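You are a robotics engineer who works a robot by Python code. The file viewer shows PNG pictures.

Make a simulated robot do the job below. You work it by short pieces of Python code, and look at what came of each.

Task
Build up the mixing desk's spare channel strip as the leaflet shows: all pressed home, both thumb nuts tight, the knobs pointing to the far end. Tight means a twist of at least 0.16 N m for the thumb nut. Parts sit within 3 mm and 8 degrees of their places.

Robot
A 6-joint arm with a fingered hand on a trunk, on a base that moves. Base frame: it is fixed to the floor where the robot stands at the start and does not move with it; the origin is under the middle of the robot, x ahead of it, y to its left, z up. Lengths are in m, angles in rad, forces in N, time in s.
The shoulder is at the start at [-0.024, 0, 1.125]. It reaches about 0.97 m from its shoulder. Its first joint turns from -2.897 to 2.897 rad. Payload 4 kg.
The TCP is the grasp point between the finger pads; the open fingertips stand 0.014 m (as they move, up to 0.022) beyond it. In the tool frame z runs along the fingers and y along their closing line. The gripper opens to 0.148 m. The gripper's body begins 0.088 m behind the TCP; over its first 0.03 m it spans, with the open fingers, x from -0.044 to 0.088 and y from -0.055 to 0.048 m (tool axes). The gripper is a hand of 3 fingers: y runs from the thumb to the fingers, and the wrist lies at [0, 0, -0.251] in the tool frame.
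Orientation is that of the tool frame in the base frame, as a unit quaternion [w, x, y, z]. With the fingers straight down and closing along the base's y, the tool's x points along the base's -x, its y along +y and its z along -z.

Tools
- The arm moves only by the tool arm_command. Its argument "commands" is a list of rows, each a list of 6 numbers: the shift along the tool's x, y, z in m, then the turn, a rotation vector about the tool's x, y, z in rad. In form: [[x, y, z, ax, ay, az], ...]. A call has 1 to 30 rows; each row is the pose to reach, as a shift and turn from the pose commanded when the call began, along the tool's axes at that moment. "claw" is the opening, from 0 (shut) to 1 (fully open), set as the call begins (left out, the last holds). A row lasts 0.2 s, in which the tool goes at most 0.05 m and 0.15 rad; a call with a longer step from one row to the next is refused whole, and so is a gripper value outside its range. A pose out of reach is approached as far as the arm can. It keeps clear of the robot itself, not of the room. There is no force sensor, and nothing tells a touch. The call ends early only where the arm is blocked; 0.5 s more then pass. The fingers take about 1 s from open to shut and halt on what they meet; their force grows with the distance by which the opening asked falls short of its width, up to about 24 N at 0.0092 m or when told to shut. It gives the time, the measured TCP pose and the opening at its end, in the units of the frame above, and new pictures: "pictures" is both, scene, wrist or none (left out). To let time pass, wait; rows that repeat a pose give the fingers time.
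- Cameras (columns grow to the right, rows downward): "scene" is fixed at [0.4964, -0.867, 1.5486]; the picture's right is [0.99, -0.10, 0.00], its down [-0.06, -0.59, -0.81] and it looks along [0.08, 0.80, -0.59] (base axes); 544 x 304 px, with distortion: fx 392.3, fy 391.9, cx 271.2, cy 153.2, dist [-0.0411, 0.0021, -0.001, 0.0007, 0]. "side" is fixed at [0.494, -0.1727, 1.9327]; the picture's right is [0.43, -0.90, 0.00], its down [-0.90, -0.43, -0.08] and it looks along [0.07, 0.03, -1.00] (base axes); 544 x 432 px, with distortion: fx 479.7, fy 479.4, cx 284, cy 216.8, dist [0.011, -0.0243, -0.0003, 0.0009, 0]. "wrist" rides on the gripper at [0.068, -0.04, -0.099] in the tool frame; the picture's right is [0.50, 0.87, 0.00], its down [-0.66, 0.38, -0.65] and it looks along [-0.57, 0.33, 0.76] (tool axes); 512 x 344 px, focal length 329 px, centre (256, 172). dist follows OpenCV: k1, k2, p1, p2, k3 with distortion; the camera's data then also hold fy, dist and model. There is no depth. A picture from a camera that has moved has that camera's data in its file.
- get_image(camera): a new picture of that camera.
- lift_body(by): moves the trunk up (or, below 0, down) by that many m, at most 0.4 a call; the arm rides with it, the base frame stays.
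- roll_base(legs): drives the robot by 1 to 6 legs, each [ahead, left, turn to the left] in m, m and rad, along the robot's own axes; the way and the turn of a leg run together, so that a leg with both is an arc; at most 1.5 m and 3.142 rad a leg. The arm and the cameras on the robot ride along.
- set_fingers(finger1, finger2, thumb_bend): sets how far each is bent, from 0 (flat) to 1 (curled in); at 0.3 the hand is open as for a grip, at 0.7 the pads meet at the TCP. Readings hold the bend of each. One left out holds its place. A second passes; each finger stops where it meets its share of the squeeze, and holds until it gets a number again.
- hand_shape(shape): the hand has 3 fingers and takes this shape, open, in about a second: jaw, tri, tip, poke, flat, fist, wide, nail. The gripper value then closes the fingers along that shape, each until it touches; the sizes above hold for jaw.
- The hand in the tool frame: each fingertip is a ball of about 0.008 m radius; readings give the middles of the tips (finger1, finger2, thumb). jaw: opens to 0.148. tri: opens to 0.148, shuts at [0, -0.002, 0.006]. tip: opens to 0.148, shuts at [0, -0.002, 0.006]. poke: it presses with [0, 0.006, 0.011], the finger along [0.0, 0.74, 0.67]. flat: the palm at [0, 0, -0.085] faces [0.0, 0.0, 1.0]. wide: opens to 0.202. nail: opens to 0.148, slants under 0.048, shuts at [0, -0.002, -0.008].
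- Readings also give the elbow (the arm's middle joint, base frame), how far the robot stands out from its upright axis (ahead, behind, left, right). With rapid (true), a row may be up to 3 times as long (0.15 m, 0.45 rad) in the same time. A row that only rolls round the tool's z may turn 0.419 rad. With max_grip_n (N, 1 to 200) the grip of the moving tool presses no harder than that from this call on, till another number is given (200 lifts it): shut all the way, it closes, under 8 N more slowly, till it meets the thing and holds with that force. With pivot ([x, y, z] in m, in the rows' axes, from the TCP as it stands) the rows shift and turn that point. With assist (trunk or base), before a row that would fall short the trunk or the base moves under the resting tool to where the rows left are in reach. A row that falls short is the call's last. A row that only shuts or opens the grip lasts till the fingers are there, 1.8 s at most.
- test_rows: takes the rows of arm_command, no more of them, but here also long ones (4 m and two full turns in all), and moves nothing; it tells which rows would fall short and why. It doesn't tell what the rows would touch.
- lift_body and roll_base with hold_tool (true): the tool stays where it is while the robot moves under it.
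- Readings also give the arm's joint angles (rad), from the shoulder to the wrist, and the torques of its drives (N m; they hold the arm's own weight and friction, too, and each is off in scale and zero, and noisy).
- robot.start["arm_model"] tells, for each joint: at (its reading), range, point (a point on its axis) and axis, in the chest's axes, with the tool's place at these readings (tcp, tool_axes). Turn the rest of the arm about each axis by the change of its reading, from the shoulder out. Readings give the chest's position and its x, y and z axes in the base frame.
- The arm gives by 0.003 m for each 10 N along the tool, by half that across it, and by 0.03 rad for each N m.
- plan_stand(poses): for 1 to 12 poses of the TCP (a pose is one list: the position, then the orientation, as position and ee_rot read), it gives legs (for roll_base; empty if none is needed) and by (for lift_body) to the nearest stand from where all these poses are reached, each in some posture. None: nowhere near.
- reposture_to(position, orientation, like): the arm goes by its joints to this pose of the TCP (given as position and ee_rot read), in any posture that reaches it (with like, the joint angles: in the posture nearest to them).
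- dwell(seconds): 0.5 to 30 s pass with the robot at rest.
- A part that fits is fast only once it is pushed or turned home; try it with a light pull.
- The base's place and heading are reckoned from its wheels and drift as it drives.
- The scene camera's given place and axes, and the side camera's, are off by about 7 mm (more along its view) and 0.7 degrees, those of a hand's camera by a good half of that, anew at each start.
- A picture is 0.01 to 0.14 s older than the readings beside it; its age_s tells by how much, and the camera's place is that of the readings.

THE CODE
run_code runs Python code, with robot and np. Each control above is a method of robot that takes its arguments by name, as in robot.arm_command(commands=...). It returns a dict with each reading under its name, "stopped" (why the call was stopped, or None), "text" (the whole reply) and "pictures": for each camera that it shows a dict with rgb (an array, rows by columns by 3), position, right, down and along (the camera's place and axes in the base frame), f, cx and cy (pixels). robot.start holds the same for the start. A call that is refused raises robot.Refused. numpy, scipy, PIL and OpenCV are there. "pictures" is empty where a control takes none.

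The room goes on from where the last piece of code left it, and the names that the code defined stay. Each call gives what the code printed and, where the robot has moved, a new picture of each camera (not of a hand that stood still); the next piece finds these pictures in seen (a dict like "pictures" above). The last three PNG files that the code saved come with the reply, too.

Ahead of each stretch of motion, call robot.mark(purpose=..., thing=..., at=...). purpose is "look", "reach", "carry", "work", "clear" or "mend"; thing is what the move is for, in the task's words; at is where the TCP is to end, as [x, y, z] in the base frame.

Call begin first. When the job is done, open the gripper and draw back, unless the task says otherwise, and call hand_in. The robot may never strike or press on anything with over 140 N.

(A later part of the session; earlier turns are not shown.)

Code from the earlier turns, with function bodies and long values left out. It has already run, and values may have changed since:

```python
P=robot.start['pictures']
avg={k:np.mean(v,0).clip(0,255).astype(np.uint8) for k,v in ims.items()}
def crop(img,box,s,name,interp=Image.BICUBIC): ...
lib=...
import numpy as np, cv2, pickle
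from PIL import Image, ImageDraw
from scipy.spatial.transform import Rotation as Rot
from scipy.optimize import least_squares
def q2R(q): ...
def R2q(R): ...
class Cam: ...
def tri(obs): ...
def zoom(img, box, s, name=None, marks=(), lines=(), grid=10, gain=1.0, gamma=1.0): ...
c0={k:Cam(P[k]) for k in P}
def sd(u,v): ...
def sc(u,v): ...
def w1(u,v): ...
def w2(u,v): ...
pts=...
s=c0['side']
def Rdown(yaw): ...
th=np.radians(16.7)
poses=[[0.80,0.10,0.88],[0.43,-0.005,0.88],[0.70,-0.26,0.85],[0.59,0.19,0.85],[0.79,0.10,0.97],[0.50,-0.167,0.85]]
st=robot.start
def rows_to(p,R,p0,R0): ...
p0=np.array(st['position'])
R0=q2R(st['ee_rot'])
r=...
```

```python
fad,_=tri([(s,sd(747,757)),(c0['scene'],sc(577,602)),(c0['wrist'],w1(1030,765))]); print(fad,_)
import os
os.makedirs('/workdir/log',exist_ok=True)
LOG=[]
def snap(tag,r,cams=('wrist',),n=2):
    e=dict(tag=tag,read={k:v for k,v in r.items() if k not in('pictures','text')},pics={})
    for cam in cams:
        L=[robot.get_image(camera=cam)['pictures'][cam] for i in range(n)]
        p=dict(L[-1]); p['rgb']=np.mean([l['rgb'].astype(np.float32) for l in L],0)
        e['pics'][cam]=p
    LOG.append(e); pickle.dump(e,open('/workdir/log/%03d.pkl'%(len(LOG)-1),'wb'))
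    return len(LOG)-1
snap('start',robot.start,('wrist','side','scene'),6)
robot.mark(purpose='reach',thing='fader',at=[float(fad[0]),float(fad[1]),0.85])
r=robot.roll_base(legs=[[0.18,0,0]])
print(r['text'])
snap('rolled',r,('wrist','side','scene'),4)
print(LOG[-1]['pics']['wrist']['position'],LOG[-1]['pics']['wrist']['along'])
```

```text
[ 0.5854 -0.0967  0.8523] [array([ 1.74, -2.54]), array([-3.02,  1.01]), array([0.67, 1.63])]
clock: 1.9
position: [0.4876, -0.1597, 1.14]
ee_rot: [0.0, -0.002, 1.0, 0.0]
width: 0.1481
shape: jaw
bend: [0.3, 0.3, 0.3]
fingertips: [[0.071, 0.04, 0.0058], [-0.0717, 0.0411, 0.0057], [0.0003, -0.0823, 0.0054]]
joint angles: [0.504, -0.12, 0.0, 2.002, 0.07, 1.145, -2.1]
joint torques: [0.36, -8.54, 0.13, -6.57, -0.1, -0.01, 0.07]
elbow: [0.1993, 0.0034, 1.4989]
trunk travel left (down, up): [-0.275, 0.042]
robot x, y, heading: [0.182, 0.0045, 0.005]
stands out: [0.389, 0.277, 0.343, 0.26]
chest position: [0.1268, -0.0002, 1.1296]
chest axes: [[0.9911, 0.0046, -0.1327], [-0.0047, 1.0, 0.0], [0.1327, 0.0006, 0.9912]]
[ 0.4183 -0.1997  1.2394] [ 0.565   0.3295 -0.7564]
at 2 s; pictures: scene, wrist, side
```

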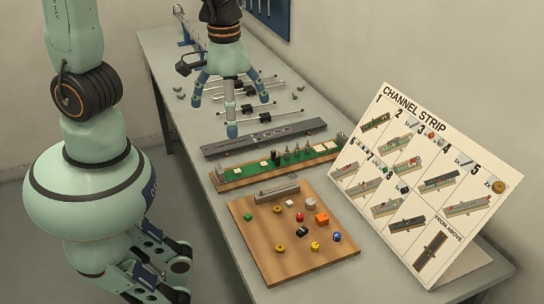

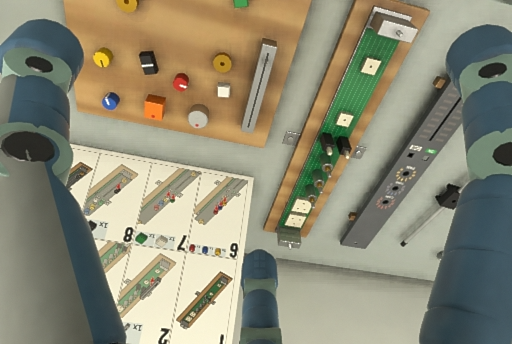

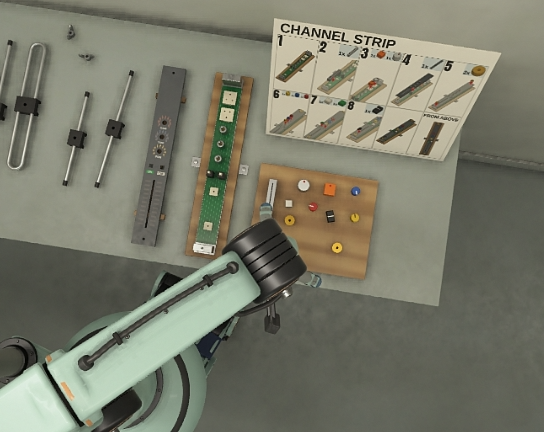

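```python
w=LOG[1]['pics']['wrist']['rgb']
im=zoom(w,(70,145,260,344),6,grid=0).rotate(180); im.save('a.png')
zoom(w,(255,0,440,260),5,'b.png')
zoom(w,(70,0,300,150),6,'c.png')
for e in LOG:
    p=e['pics']['wrist']; R=q2R(e['read']['ee_rot']); c=Cam(p)
    print(R.T@(c.C-np.array(e['read']['position'])), (R.T@c.R).T, p['position'].tolist(), e['read']['position'], e['read']['ee_rot'])
```

```text
[ 0.0686 -0.0392 -0.0989] [[ 0.4997  0.8662 -0.0029]
 [-0.656   0.3762 -0.6543]
 [-0.5657  0.3288  0.7562]] [0.2364, -0.2003, 1.2393] [0.3052, -0.1613, 1.1405] [0.001, 0.0, 1.0, -0.001]
[ 0.0695 -0.0397 -0.0994] [[ 0.5008  0.8656  0.0004]
 [-0.6546  0.379  -0.6541]
 [-0.5664  0.3273  0.7564]] [0.4183, -0.1997, 1.2394] [0.4876, -0.1597, 1.14] [0.0, -0.002, 1.0, 0.0]
at 2 s; pictures: a.png, b.png, c.png
```

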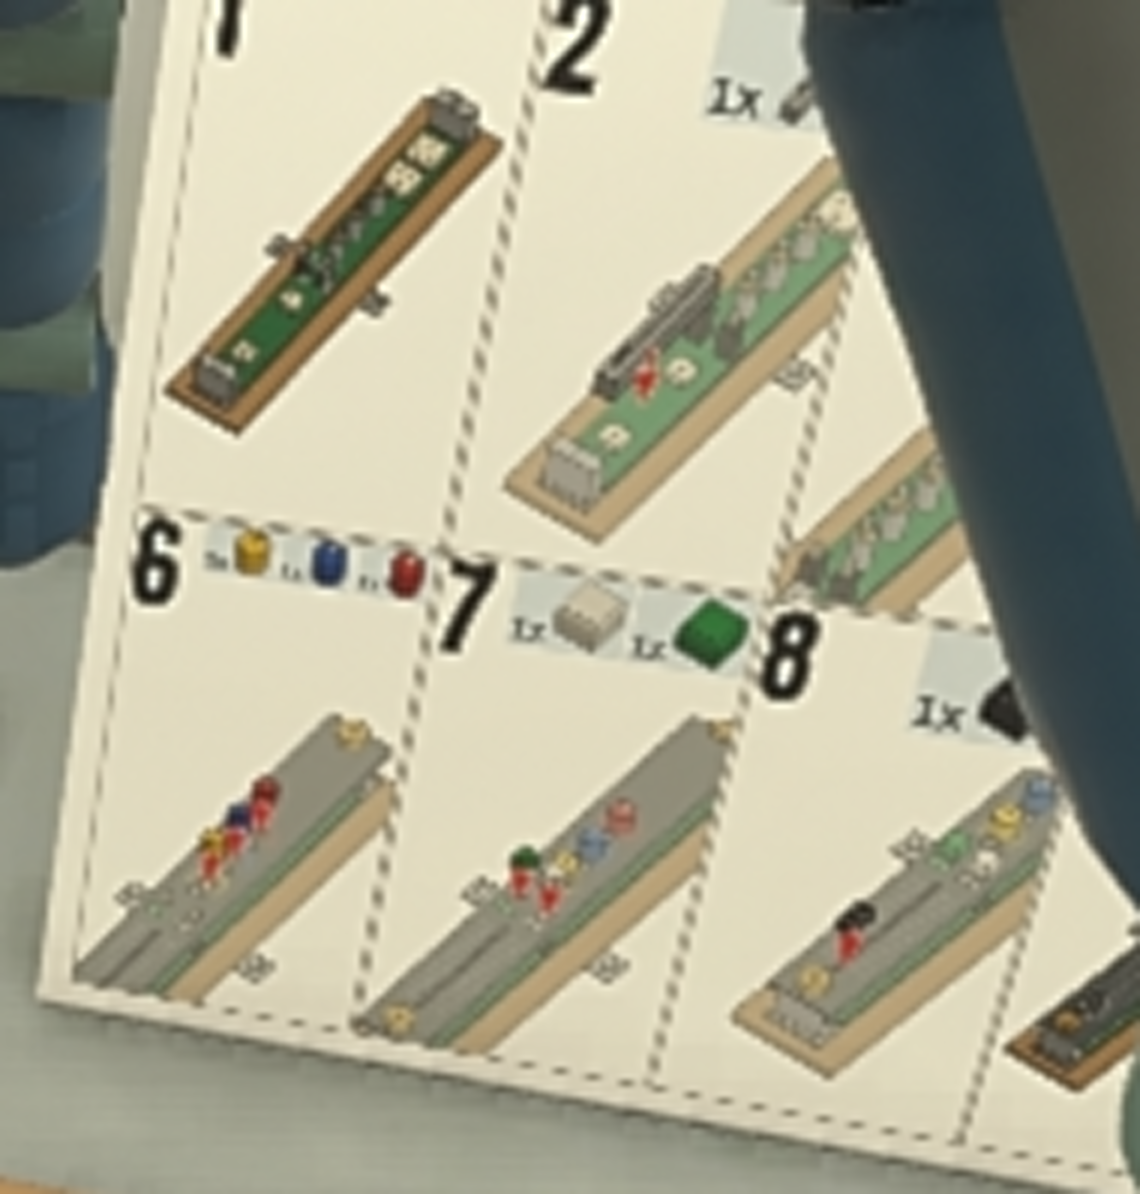

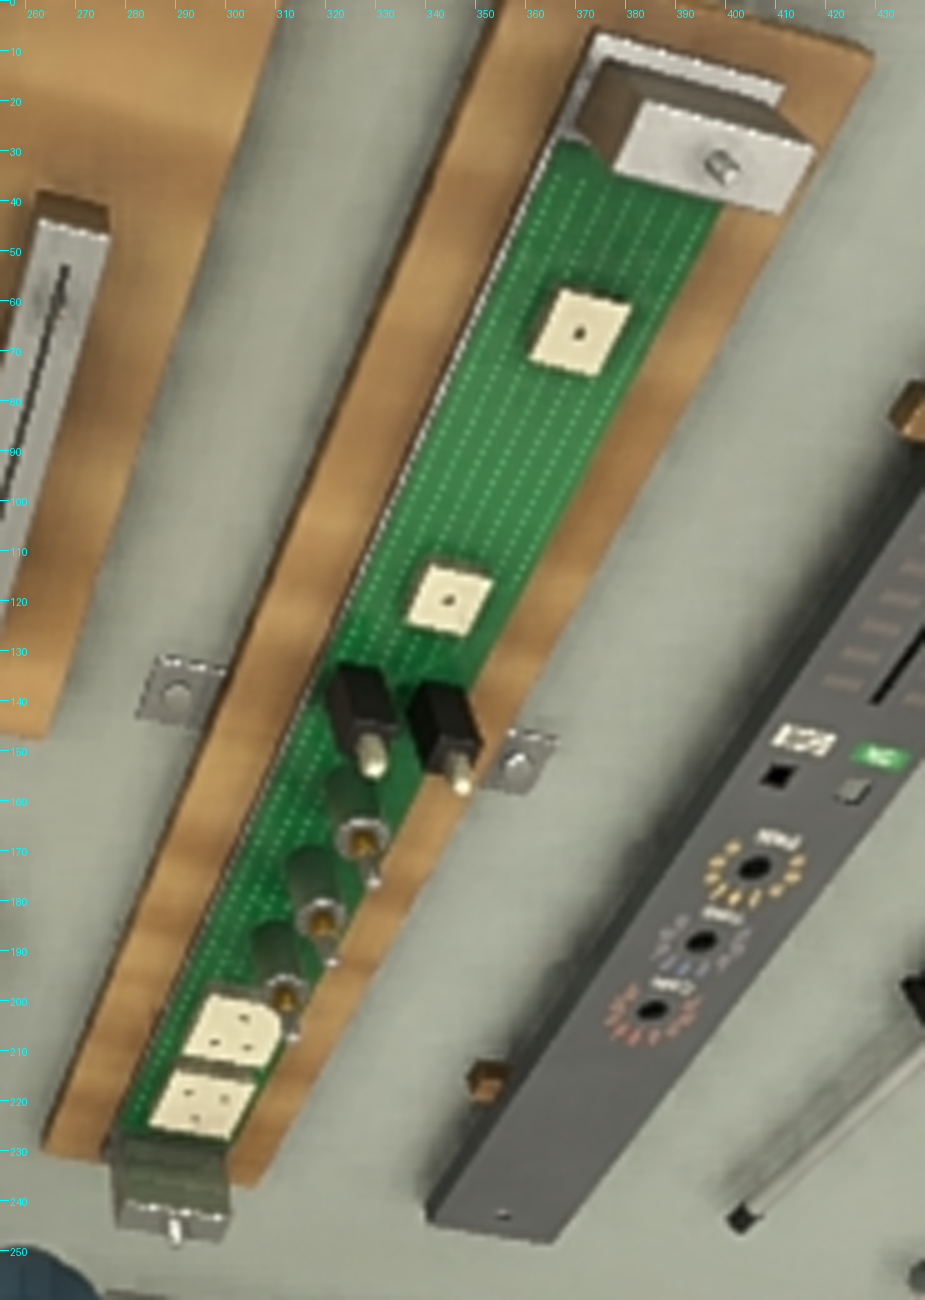

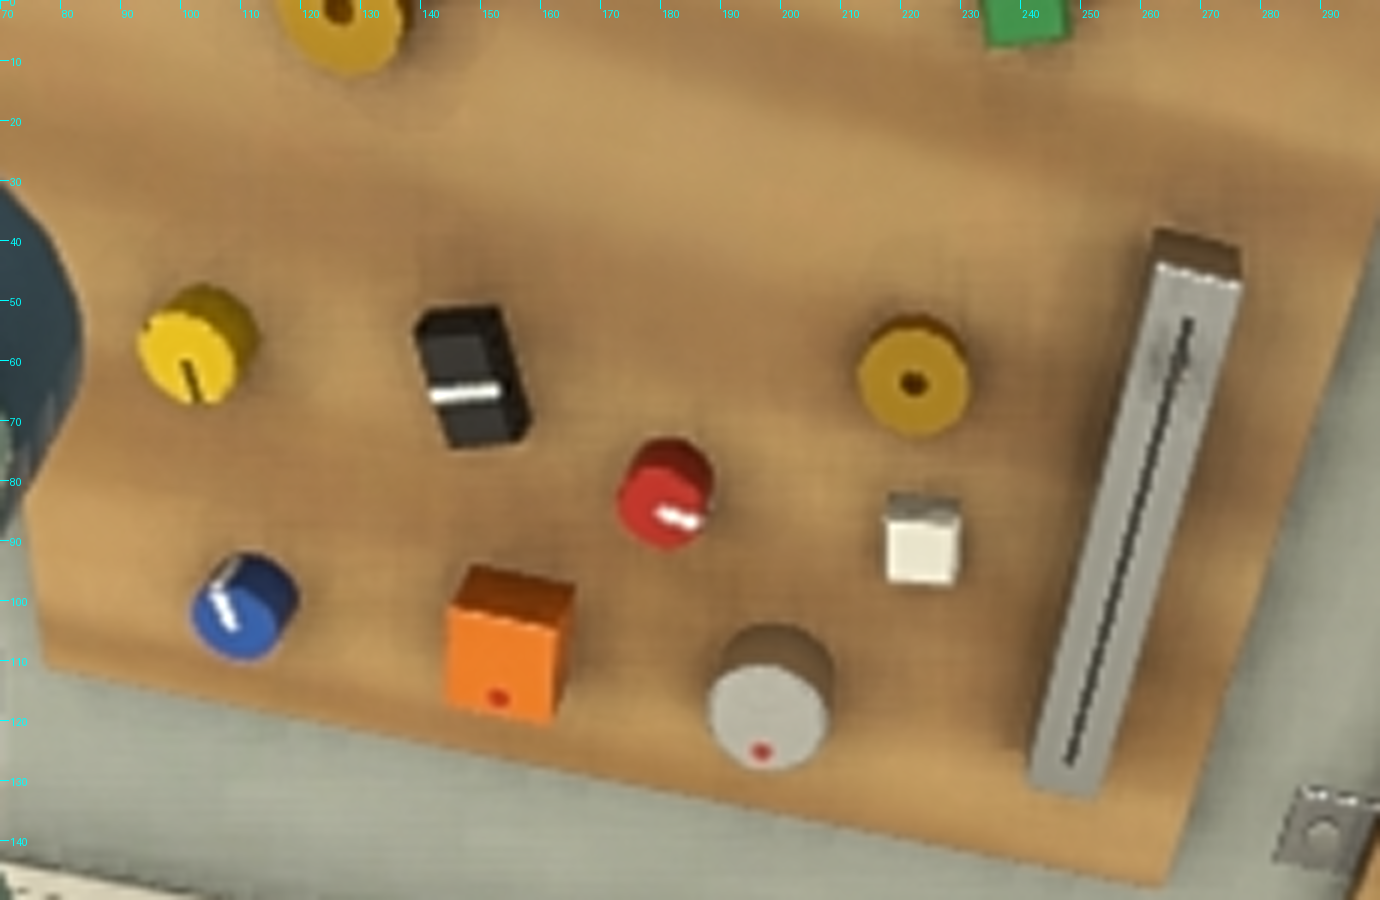

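```python
lib2=r'''
def Rdown(yaw): return Rot.from_euler('z',yaw).as_matrix()@np.diag([-1.,1,-1])
def yaw_of(R): return np.arctan2(-R[0,1],R[1,1])
a30=np.radians(30); _el=np.arcsin(0.756)
MR=np.array([[0.5,0.8660254,0],[-0.756*0.8660254,0.756*0.5,-np.cos(_el)],[-np.cos(_el)*0.8660254,np.cos(_el)*0.5,0.756]]).T
MT=np.array([0.0686,-0.0396,-0.0991])
def tool_from_pic(p):
    c=Cam(p); R=c.R@MR.T; return c.C-R@MT,R
class St: pass
def path_rows(wps,p0,y0,v=0.035,w=0.13,ease=True,tail=0):
    # wps: list of (x,y,z,yaw); rounded polyline, yaw unwrapped
    K=np.array([list(p0)+[y0]]+[list(x) for x in wps],float)
    def cost(d): return np.maximum(np.linalg.norm(d[...,:3],axis=-1)/v,np.abs(d[...,3])/w)
    pts=[K[0]]
    for i in range(1,len(K)-1):
        la=np.linalg.norm((K[i]-K[i-1])[:3]); lb=np.linalg.norm((K[i+1]-K[i])[:3]); rr=min(0.02,0.4*la,0.4*lb)
        if rr<1e-4: pts.append(K[i]); continue
        A=K[i]+(K[i-1]-K[i])*rr/la; B=K[i]+(K[i+1]-K[i])*rr/lb
        for t in np.linspace(0,1,9): pts.append((1-t)**2*A+2*t*(1-t)*K[i]+t*t*B)
    pts.append(K[-1]); pts=np.array(pts)
    s=np.r_[0,np.cumsum(cost(np.diff(pts,axis=0))+1e-9)]
    T=s[-1]
    if ease and T>1.0:
        n=int(np.ceil(T+1.6)); wt=np.ones(n); wt[0]=0.5; wt[-1]=0.3
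        if n>2: wt[-2]=0.65
        ss=np.cumsum(wt)/wt.sum()*T
    else:
        n=max(1,int(np.ceil(T-1e-6))); ss=np.arange(1,n+1)/n*T
    out=np.array([np.interp(ss,s,pts[:,k]) for k in range(4)]).T
    return np.vstack([out]+[out[-1:]]*tail)
def send(Q,claw=None,grip=None,tilt=None):
    r=None
    for k in range(0,len(Q),30):
        q=Q[k:k+30]; rows=[]
        for x in q:
            R=(S.tilt if tilt is None else tilt)@Rdown(x[3])
            rows.append([float(a) for a in list(S.R.T@(x[:3]-S.p))+list(Rot.from_matrix(S.R.T@R).as_rotvec())])
        kw={}
        if claw is not None and k==0: kw['claw']=float(claw)
        if grip is not None and k==0: kw['max_grip_n']=grip
        r=robot.arm_command(commands=rows,pictures='none',**kw)
        S.p=q[-1][:3].copy(); S.yaw=q[-1][3]; S.R=R
        if tilt is not None: S.tilt=tilt
        S.r=r
        if r['stopped']:
            print('STOPPED',r['stopped']); break
    return r
def go(wps,claw=None,grip=None,v=0.035,w=0.13,ease=True,tail=0,tilt=None):
    if np.ndim(wps[0])==0: wps=[wps]
    return send(path_rows(wps,S.p,S.yaw,v,w,ease,tail),claw,grip,tilt)
def look(tag,cams=('wrist',),n=2,quiet=False):
    i=snap(tag,S.r,cams,n); e=LOG[i]; e['cmd']=(S.p.copy(),S.yaw,S.R.copy())
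    pickle.dump(e,open('/workdir/log/%03d.pkl'%i,'wb'))
    p,R=tool_from_pic(e['pics']['wrist']); r=S.r
    if not quiet:
        print('#%d'%i,tag,'cmd',S.p,'%.2f'%np.degrees(S.yaw),'| pic-cmd mm',((p-S.p)*1e3).round(2),'rot deg',np.degrees(Rot.from_matrix(R@S.R.T).as_rotvec()).round(2),'| read-pic',((np.array(r['position'])-p)*1e3).round(2))
        print('   w',r['width'],r['bend'],r['fingertips'],'q',r['joint angles'],'tq',r['joint torques'],'chest',r['chest position'])
    return i
def W(i): return LOG[i]['pics']['wrist']['rgb']
'''
open('/workdir/lib2.py','w').write(lib2); exec(lib2)
S=St(); p,R=tool_from_pic(LOG[1]['pics']['wrist']); print(p,R, tool_from_pic(LOG[0]['pics']['wrist']))
S.p=p; S.yaw=yaw_of(R); S.tilt=np.eye(3); S.R=Rdown(S.yaw); S.r=r
robot.mark(purpose='reach',thing='fader',at=[0.585,-0.093,0.85])
r=go([0.555,-0.115,1.01,np.radians(12)],claw=0.33)
look('way to fader',('wrist','scene','side'),3)
```

```text
[ 0.4867 -0.1598  1.1403] [[-1.     -0.0049 -0.0003]
 [-0.0049  1.     -0.0007]
 [ 0.0003 -0.0006 -1.    ]] (array([ 0.305 , -0.1607,  1.1402]), array([[-1.    ,  0.0004,  0.0003],
       [ 0.0004,  1.    ,  0.0003],
       [-0.0003,  0.0003, -1.    ]]))
#2 way to fader cmd [ 0.555 -0.115  1.01 ] 12.00 | pic-cmd mm [ 0.12  0.12 -1.31] rot deg [-0.03 -0.01 -0.04] | read-pic [-0.82  0.78  0.01]
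   w 0.0598 [0.56, 0.56, 0.52] [[0.0299, 0.0175, 0.0053], [-0.0303, 0.0177, 0.0057], [0.0002, -0.0411, 0.0059]] q [0.298, 0.155, 0.0, 2.063, 0.054, 0.796, -2.11] tq [1.04, -13.38, 0.33, -5.38, 0.08, -0.07, -0.02] chest [0.1268, -0.0001, 1.1295]
at 4 s; pictures: scene, wrist, side
```

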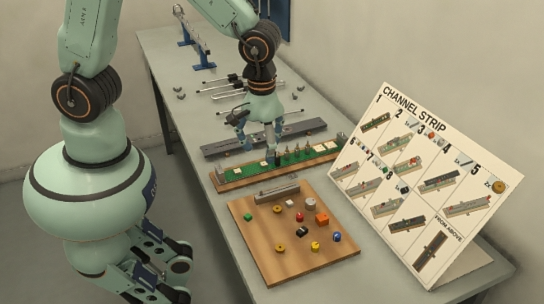

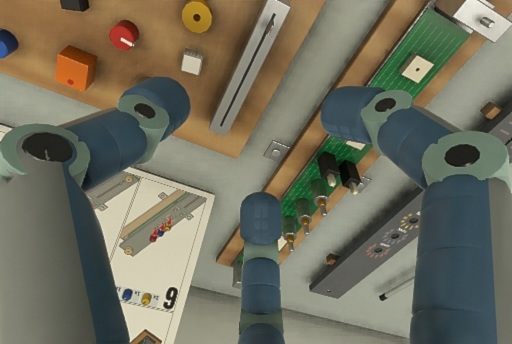

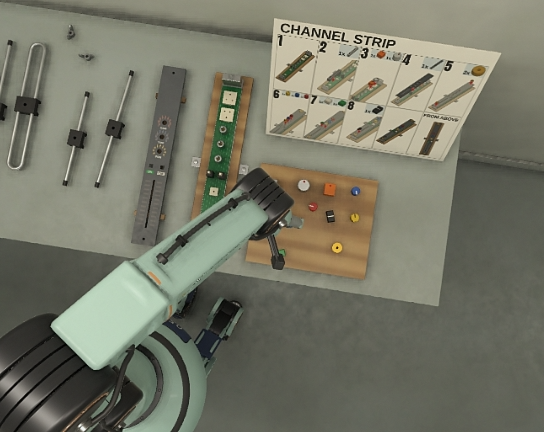

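```python
lib3=r'''
from scipy.ndimage import map_coordinates, gaussian_filter
def samp(img,uv,order=1):
    uv=np.asarray(uv)
    return np.stack([map_coordinates(img[...,c],[uv[...,1]-0.5,uv[...,0]-0.5],order=order,mode='nearest') for c in range(3)],-1)
def blob(img,uv,rad,search=3):
    # centre of a small blob that differs from its surround
    img=np.asarray(img,np.float32); uv=np.array(uv,float)
    H,Wd=img.shape[:2]
    if not(rad+4<uv[0]<Wd-rad-4 and rad+4<uv[1]<H-rad-4): return None,0
    ang=np.linspace(0,2*np.pi,24,endpoint=False); ring=np.c_[np.cos(ang),np.sin(ang)]
    best=None
    for du in np.arange(-search,search+.1,0.5):
        for dv in np.arange(-search,search+.1,0.5):
            c=uv+[du,dv]; rg=samp(img,c+ring*(rad+1.5)); ci=samp(img,c+ring[::4]*rad*0.4).mean(0)
            sc=np.linalg.norm(ci-np.median(rg,0))-1.0*np.linalg.norm(rg.std(0))
            if best is None or sc>best[0]: best=(sc,c)
    sc,c=best
    g=np.mgrid[-rad-1.5:rad+1.51:0.25,-rad-1.5:rad+1.51:0.25].reshape(2,-1).T; g=g[np.linalg.norm(g,axis=1)<=rad+1.2]
    for it in range(6):
        bg=np.median(samp(img,c+ring*(rad+1.5)),0); ci=samp(img,c+ring[::4]*rad*0.3).mean(0)
        d=(ci-bg); w=((samp(img,c+g)-bg)@d)/(d@d+1e-6); w=(w-0.2).clip(0,0.8)
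        if w.sum()<1e-6: return None,0
        c=c+(g*w[:,None]).sum(0)/w.sum()
    return c,sc
def handmask(e,cam_tool):
    m=np.zeros((344,512),np.uint8)
    tips=np.array(e['read']['fingertips']); uv=cam_tool.proj(tips); dist=np.linalg.norm(tips-cam_tool.C,axis=1)
    b=np.clip((np.array(e['read']['bend'])-0.3)/0.26,0,1.6)
    def cap(a,ra,c,rc):
        for t in np.linspace(0,1,30):
            p=np.array(a)*(1-t)+np.array(c)*t; cv2.circle(m,(int(p[0]),int(p[1])),int(ra*(1-t)+rc*t),1,-1)
    k1=(510-48*min(b[0],1)-25*max(b[0]-1,0),155); k3=(27+21*min(b[2],1)+25*max(b[2]-1,0),148)
    r=329.3*0.0105/dist
    cap(uv[0],r[0],k1,50); cap(k1,48,(462,344),58)
    cap(uv[2],r[2],k3,50); cap(k3,48,(65,344),68)
    cap(uv[1],r[1],(261,344),27)
    return m
'''
open('/workdir/lib3.py','w').write(lib3); exec(lib3)
def v1b(u,v): return (255+u/5,v/5)
def v1c(u,v): return (70+u/6,v/6)
O={}  # (name,view)->uv
rad={'nutA':2.2,'nutB':2.2,'candot':1.6,'ordot':1.6,'sockN':1.4,'sockF':1.4,'fpN':2.0,'fpF':2.0,'fpY':3.5,'fpB':3.5,'fpR':3.5,'s1a':1.2,'s1b':1.2,'s1c':1.2,'s2a':1.2,'s2b':1.2,'s2c':1.2}
init={}
for n in rad:
    if n in pts:
        for k in pts[n]: init[n,(0 if k=='wrist' else k)]=pts[n][k]
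init.update({('fpB','side'):sd(210,410),('fpB',0):w2(685,895),('fpB',1):v1b(701,941),('fpY',1):v1b(754,868),('fpR',1):v1b(652,1010),('fpF',1):v1b(503,1215),
('sockN',1):v1b(580,333),('sockF',1):v1b(448,600),('nutA',1):v1c(913,384),('candot',1):v1c(762,751),('ordot',1):v1c(499,698),
('s1a','side'):sd(532,312),('s1b','side'):sd(524,282),('s1c','side'):sd(550,285),('s2a','side'):sd(550,197),('s2b','side'):sd(532,223),('s2c','side'):sd(564,228),
('s1a',1):v1b(245,1018),('s1b',1):v1b(247,1048),('s1c',1):v1b(214,1042),('s2a',1):v1b(195,1118),('s2b',1):v1b(224,1099),('s2c',1):v1b(188,1093),
('nutA',2):(197,17.5),('sockN',2):(417,68.5),('fpR',2):(378,249),('fpB',2):(394,236.5),('fpY',2):(411,223)})
def img_of(v): return LOG[0]['pics'][v]['rgb'] if isinstance(v,str) else W(v)
for (n,v),uv in init.items():
    rr=rad[n]*{'side':0.6,'scene':0.6,0:0.8,1:1,2:1.3}[v]
    c,sc_=blob(img_of(v),uv,rr,1.5)
    if c is not None and np.linalg.norm(c-uv)<2: O[n,v]=c
    print(n,v,np.round(uv,1),None if c is None else (c-uv).round(2),round(sc_))
zoom(W(2),(180,0,512,310),4,'a.png',marks=[O[k] for k in O if k[1]==2])
```

```text
nutA side [289.6 220.2] [0.11 0.15] 184
nutA scene [277.1 208.3] [0.07 0.06] 81
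nutA 0 [171.4 160.4] [-0.07  0.19] 115
nutB side [337.  247.8] [0.16 0.04] 209
nutB scene [280.1 247. ] [-0.01  0.1 ] 124
nutB 0 [ 91.  121.3] [0.09 0.29] 130
candot side [304.2 181.6] [ 0.14 -1.04] 109
candot scene [313.3 199.9] [-1.08  2.53] 25
candot 0 [155.3 203. ] [-0.16  0.92] 50
ordot side [330.4 185.8] [0.   0.02] 47
ordot scene [325.1 215.7] [0.11 0.  ] 32
ordot 0 [118.7 196.7] [0.01 0.13] 34
sockN side [207.8 226. ] [0.15 0.06] 90
sockN scene [237.4 170.4] [-0.82  0.42] 62
sockN 0 [290.5 162.3] [0.01 0.22] 103
sockF side [213.6 191.4] [0.16 0.17] 134
sockF scene [263.9 163.4] [-0.81  0.14] 58
sockF 0 [276.5 197.7] [0.03 0.15] 81
fpN side [143.6 238.8] [0.03 0.18] 114
fpN scene [206.4 149.6] [-0.06 -0.02] 45
fpN 0 [387.7 151.8] [-0.05  0.08] 128
fpF side [173.4  73. ] [ 0.19 -0.01] 101
fpF scene [320.3 121.3] [-0.12  0.04] 13
fpF 0 [304.2 284. ] [-0.23 -0.66] 19
fpY side [159.2 151.4] [ 0.02 -0.02] 96
fpY scene [268.4 134.3] [ 0.03 -0.14] 35
fpY 0 [335.8 233.7] [0.07 0.22] 109
fpR side [164.6 122.6] [-0.13  0.13] 104
fpR scene [286.9 129.4] [ 0.3  -0.22] 29
fpR 0 [323.  254.2] [0.12 0.1 ] 88
fpB side [162. 137.] [-0.13 -0.02] 97
fpB 0 [329.2 244.2] [0.17 0.23] 97
fpB 1 [395.2 188.2] [0.2  0.18] 120
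fpY 1 [405.8 173.6] [0.2  0.06] 114
fpR 1 [385.4 202. ] [0.16 0.1 ] 115
fpF 1 [355.6 243. ] [-0.24 -0.72] 19
sockN 1 [371.   66.6] [-0.04  0.14] 172
sockF 1 [344.6 120. ] [0.21 0.16] 136
nutA 1 [222.2  64. ] [0.14 0.05] 128
candot 1 [197.  125.2] [-0.01  0.22] 105
ordot 1 [153.2 116.3] [0.   0.06] 60
s1a side [226.4 117.4] [0.05 0.09] 166
s1b side [224.8 111.4] [-0.17 -0.04] 110
s1c side [230. 112.] [-0.21  0.03] 78
s2a side [230.   94.4] [0.21 0.13] 120
s2b side [226.4  99.6] [ 0.09 -0.12] 87
s2c side [232.8 100.6] [-0.32 -0.1 ] 78
s1a 1 [304.  203.6] [-0.13  0.08] 85
s1b 1 [304.4 209.6] [ 0.12 -0.05] 76
s1c 1 [297.8 208.4] [0.16 0.13] 89
s2a 1 [294.  223.6] [0.11 1.83] 41
s2b 1 [299.8 219.8] [0.14 0.12] 63
s2c 1 [292.6 218.6] [ 0.17 -0.02] 73
nutA 2 [197.   17.5] [-0.14  0.2 ] 123
sockN 2 [417.   68.5] [0.7  1.12] 235
fpR 2 [378 249] [0.3  1.41] 68
fpB 2 [394.  236.5] [ 1.23 -0.14] 72
fpY 2 [411 223] [ 2.59 -2.  ] 46
at 4 s; pictures: a.png
```

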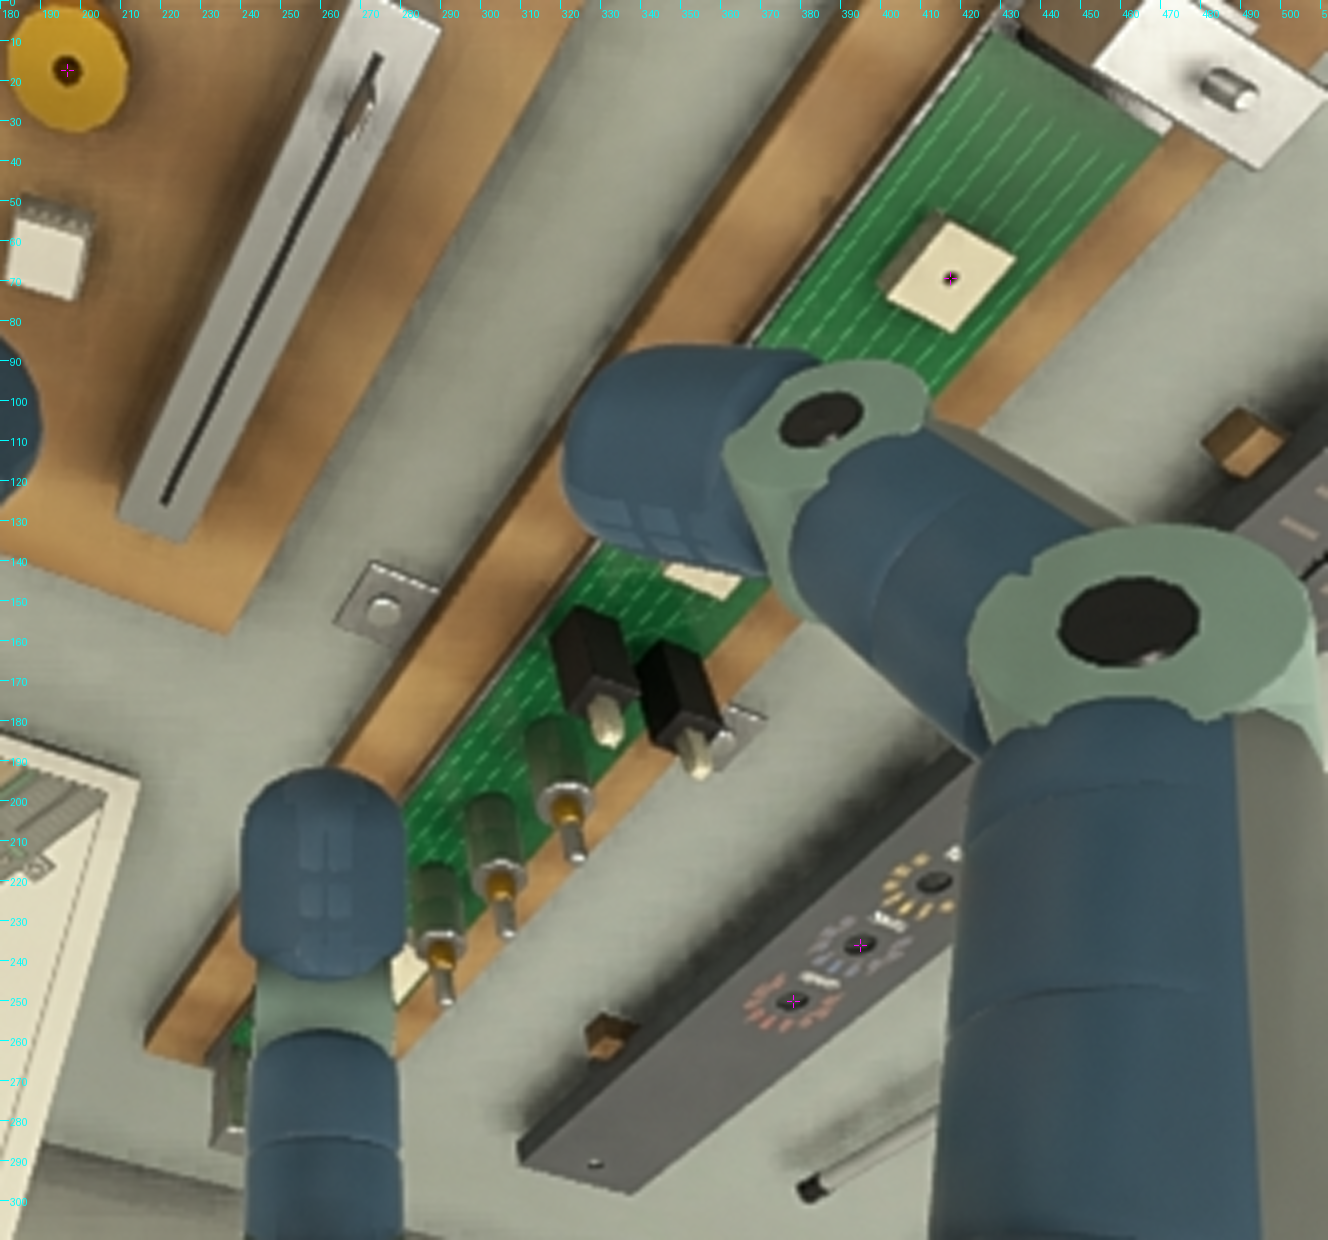

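```python
def v2(u,v): return np.array((180+u/4,v/4))
for k in [('candot','side'),('candot',0),('s2a',1),('sockN','scene'),('sockF','scene'),('fpF',0),('fpF',1)]: O[k]=np.array(init[k])
O['candot','scene']=np.array(init['candot','scene'])
O['fpY',2]=v2(934,882); O['fpF',2]=v2(596,1164)
man={'trayFL':{1:v1c(1166,885),2:v2(229,633)},'trayFR':{1:v1c(45,666)},
'baseNL':{1:v1b(874,54)},'baseFR':{'side':sd(668,118),0:w2(50,1074),1:v1b(46,1150),2:v2(147,1047)},'baseFL':{'side':sd(481,87),1:v1b(252,1186)},
'blkNa':{0:w2(452,262),1:v1b(643,99),'scene':sc(166,480)},'blkNb':{0:w2(620,295),1:v1b(815,146),2:None},'blkNc':{0:w2(598,345),1:v1b(780,213),2:v2(1259,171)},'blkNd':{0:w2(434,313),1:v1b(613,172),2:v2(1092,66)},
'fadSlotN':{'side':None,0:w1(1055,600),1:v1c(1188,318),2:v2(379,55)},'fadSlotF':{'side':sd(764,640),0:w1(995,938),1:v1c(1070,765),2:v2(164,504)},
'fadNR':{'side':sd(744,895),0:w1(1021,558),1:v1c(1157,265)},'fadNL':{'side':sd(706,890),0:w1(1104,571),1:v1c(1242,283),2:v2(441,31)},
'fadFL':{'side':sd(749,620),0:w1(1027,965),1:v1c(1096,798),2:v2(183,544)},'fadFR':{0:w1(958,955),1:v1c(1027,789),2:v2(118,515)},
'fpFL':{'side':sd(218,53),0:w2(588,1162),1:v1b(553,1243),2:v2(632,1194),'scene':sc(872,86)},
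'shY':{1:v1b(374,882),2:v2(577,857)},'shB':{1:v1b(332,961),2:v2(508,933)},'shR':{1:v1b(292,1037),2:v2(447,1001)},
'swR':{1:v1b(374,769),2:v2(610,738),0:w2(291,785)},'swL':{1:v1b(462,787),2:v2(700,770),0:w2(381,800)},
'studN':{1:v1b(729,174),2:v2(1245,99)},
'white':{1:v1c(921,553),2:v2(49,258)},
'earR':{'side':sd(619,573),1:v1b(178,690),2:v2(384,611)},
}
for n in ['white','green','trayNL','trayFL','trayNR','trayFR','baseNL','baseNR']:
    for k in pts[n]: O[n,(0 if k=='wrist' else k)]=np.array(pts[n][k])
for n,d in man.items():
    for v,uv in d.items():
        if uv is not None: O[n,v]=np.array(uv)
names=sorted({k[0] for k in O}); names=[n for n in names if sum(k[0]==n for k in O)>1]
nomc={'side':c0['side'],'scene':c0['scene'],0:Cam(LOG[0]['pics']['wrist']),1:Cam(LOG[1]['pics']['wrist']),2:Cam(LOG[2]['pics']['wrist'])}
X0=np.array([tri([(nomc[k[1]],O[k]) for k in O if k[0]==n])[0] for n in names])
def cams(x):
    c={'side':nomc['side'].moved(x[0:6]),'scene':nomc['scene'].moved(x[6:12])}
    for v in (0,1,2): c[v]=nomc[v].moved(x[12:18])
    Rz=Rot.from_rotvec([0,0,x[20]]).as_matrix(); c[0].C=Rz@c[0].C+[x[18],x[19],0]; c[0].R=Rz@c[0].R
    return c
keys=[k for k in O if k[0] in names]
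sig=np.array([.007,.007,.012,.012,.012,.012]*2+[.004]*3+[.007]*3+[.004,.004,.005])
def res(x):
    c=cams(x); X=x[21:].reshape(-1,3)
    r=[(c[v].proj(X[names.index(n)])-O[n,v])/0.3 for n,v in keys]
    return np.r_[np.concatenate(r),x[:21]/sig]
sol=least_squares(res,np.r_[np.zeros(21),X0.ravel()],loss='soft_l1',x_scale=0.001)
x=sol.x; print(x[:6],x[6:12],x[12:18],x[18:21],sep='\n')
cov=np.linalg.inv(sol.jac.T@sol.jac); print('sd',np.sqrt(np.diag(cov))[:24])
rr=res(x)[:2*len(keys)].reshape(-1,2)*0.3; print('rms',np.sqrt((rr**2).mean()),[(k,r_.round(1)) for k,r_ in zip(keys,rr) if np.abs(r_).max()>0.7])
XP=dict(zip(names,x[21:].reshape(-1,3))); xba=x.copy()
d=XP['s2a']-XP['sockN']; thb=np.arctan2(d[1],d[0]); print(np.degrees(thb))
Rb=Rot.from_euler('z',thb).as_matrix()
for n in names: print(n,XP[n],((Rb.T@(XP[n]-XP['sockN']))*1e3).round(1))
```

```text
[ 0.0031 -0.0035  0.0042  0.0037  0.0021 -0.0028]
[-0.0036  0.0014  0.0158 -0.0049 -0.0009  0.0165]
[ 0.0005 -0.0011 -0.0037  0.002   0.0045 -0.0041]
[ 0.0017 -0.0009  0.0019]
sd [0.0056 0.0058 0.0054 0.0055 0.0049 0.005  0.0052 0.0047 0.0052 0.0035 0.0041 0.0052 0.0024 0.0031 0.0039 0.0021 0.0034 0.005  0.0006 0.0012 0.001  0.003
 0.0032 0.0049]
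rms 0.17620992761059853 [(('fadFR', 1), array([-0., -1.])), (('earR', 1), array([-0. ,  1.1]))]
16.91972199644967
baseFL [0.8225 0.1567 0.8244] [363.6  43.7 -19.2]
baseFR [0.8461 0.0719 0.8247] [361.6 -44.3 -18.9]
baseNL [0.4051 0.0304 0.8248] [-72.5  44.4 -18.8]
baseNR [ 0.4319 -0.0544  0.8246] [-71.5 -44.6 -18.9]
blkNa [ 0.4372 -0.0285  0.8676] [-58.9 -21.3  24. ]
blkNb [0.4253 0.0111 0.8669] [-58.7  20.   23.3]
blkNc [0.4395 0.0156 0.8675] [-43.8  20.2  24. ]
blkNd [ 0.4514 -0.0236  0.8674] [-43.8 -20.7  23.8]
candot [ 0.6726 -0.1438  0.8509] [ 132.8 -200.2    7.4]
earR [ 0.6424 -0.0036  0.8193] [144.7 -57.3 -24.3]
fadFL [ 0.6445 -0.0706  0.8504] [ 127.3 -121.9    6.8]
fadFR [ 0.6483 -0.087   0.8515] [ 126.1 -138.8    7.9]
fadNL [ 0.5255 -0.1063  0.8484] [   3.  -121.5    4.8]
fadNR [ 0.5307 -0.123   0.8492] [   3.1 -139.     5.6]
fadSlotF [ 0.6388 -0.081   0.8509] [ 118.8 -130.2    7.3]
fadSlotN [ 0.5357 -0.1126  0.8516] [  10.9 -130.4    8. ]
fpB [0.626  0.1979 0.8381] [187.6 140.3  -5.5]
fpF [0.7741 0.2428 0.8369] [342.4 140.2  -6.7]
fpFL [0.7791 0.2722 0.8368] [355.8 166.9  -6.8]
fpN [0.3975 0.1283 0.8386] [-51.2 140.2  -5. ]
fpR [0.6584 0.2075 0.8383] [221.5 140.1  -5.3]
fpY [0.5935 0.1882 0.8376] [153.8 140.5  -6. ]
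green [ 0.5047 -0.1673  0.8395] [ -34.7 -173.7   -4.1]
nutA [ 0.5796 -0.1523  0.8411] [  41.4 -181.3   -2.4]
nutB [ 0.5702 -0.2761  0.8408] [  -3.7 -296.9   -2.8]
ordot [ 0.6902 -0.2014  0.8502] [ 132.9 -260.4    6.6]
s1a [0.7309 0.083  0.8428] [254.6  -0.1  -0.8]
s1b [0.7422 0.0929 0.8429] [268.3   6.   -0.7]
s1c [0.746  0.0814 0.8429] [268.6  -6.   -0.7]
s2a [0.7837 0.0992 0.8421] [309.8   0.   -1.5]
s2b [0.769  0.1018 0.8431] [296.5   6.7  -0.5]
s2c [0.7728 0.0884 0.843 ] [296.2  -7.2  -0.6]
shB [0.6672 0.0643 0.8806] [188.2   0.5  37.1]
shR [0.6994 0.0737 0.8814] [221.7   0.1  37.8]
shY [0.6354 0.0555 0.8796] [155.2   1.3  36.1]
sockF [0.5639 0.0324 0.8432] [80.1  0.  -0.4]
sockN [0.4873 0.009  0.8436] [0. 0. 0.]
studN [ 0.4385 -0.0065  0.8785] [-51.2  -0.7  34.9]
swL [0.5953 0.0546 0.8785] [116.6  12.1  34.9]
swR [0.6031 0.0295 0.8786] [116.8 -14.1  35. ]
trayFL [ 0.672  -0.0343  0.8279] [164.1 -95.3 -15.7]
trayFR [ 0.7528 -0.2976  0.8277] [ 164.8 -370.6  -15.9]
trayNL [ 0.4533 -0.101   0.8256] [-64.5 -95.3 -18. ]
trayNR [ 0.534  -0.3645  0.826 ] [ -64.1 -371.   -17.6]
white [ 0.6128 -0.1336  0.8414] [  78.5 -173.    -2.2]
at 4 s; pictures: none, as the robot has not moved
```

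```python
U=np.array([np.cos(thb),np.sin(thb),0]); V=np.array([-np.sin(thb),np.cos(thb),0])
fc=(XP['fadSlotN']+XP['fadSlotF'])/2
t=fc+0.006*V
r=go([t[0],t[1],0.895,thb],claw=0.25)
look('hover fader',('wrist','scene'),3)
zoom(W(3),(0,0,512,344),3,'a.png',grid=20)
```

```text
#3 hover fader cmd [ 0.5855 -0.091   0.895 ] 16.92 | pic-cmd mm [ 1.27 -0.63  0.24] rot deg [-0.15  0.22 -0.16] | read-pic [ 0.82  1.77 -1.54]
   w 0.036 [0.6, 0.6, 0.61] [[0.0227, 0.0127, 0.0062], [-0.0226, 0.0132, 0.0055], [-0.0004, -0.027, 0.0059]] q [0.215, 0.431, 0.0, 2.044, 0.051, 0.541, -2.114] tq [0.27, -16.52, 0.05, -4.2, 0.09, -0.06, -0.01] chest [0.1266, -0.0002, 1.1295]
at 5 s; pictures: scene, wrist, side, a.png
```

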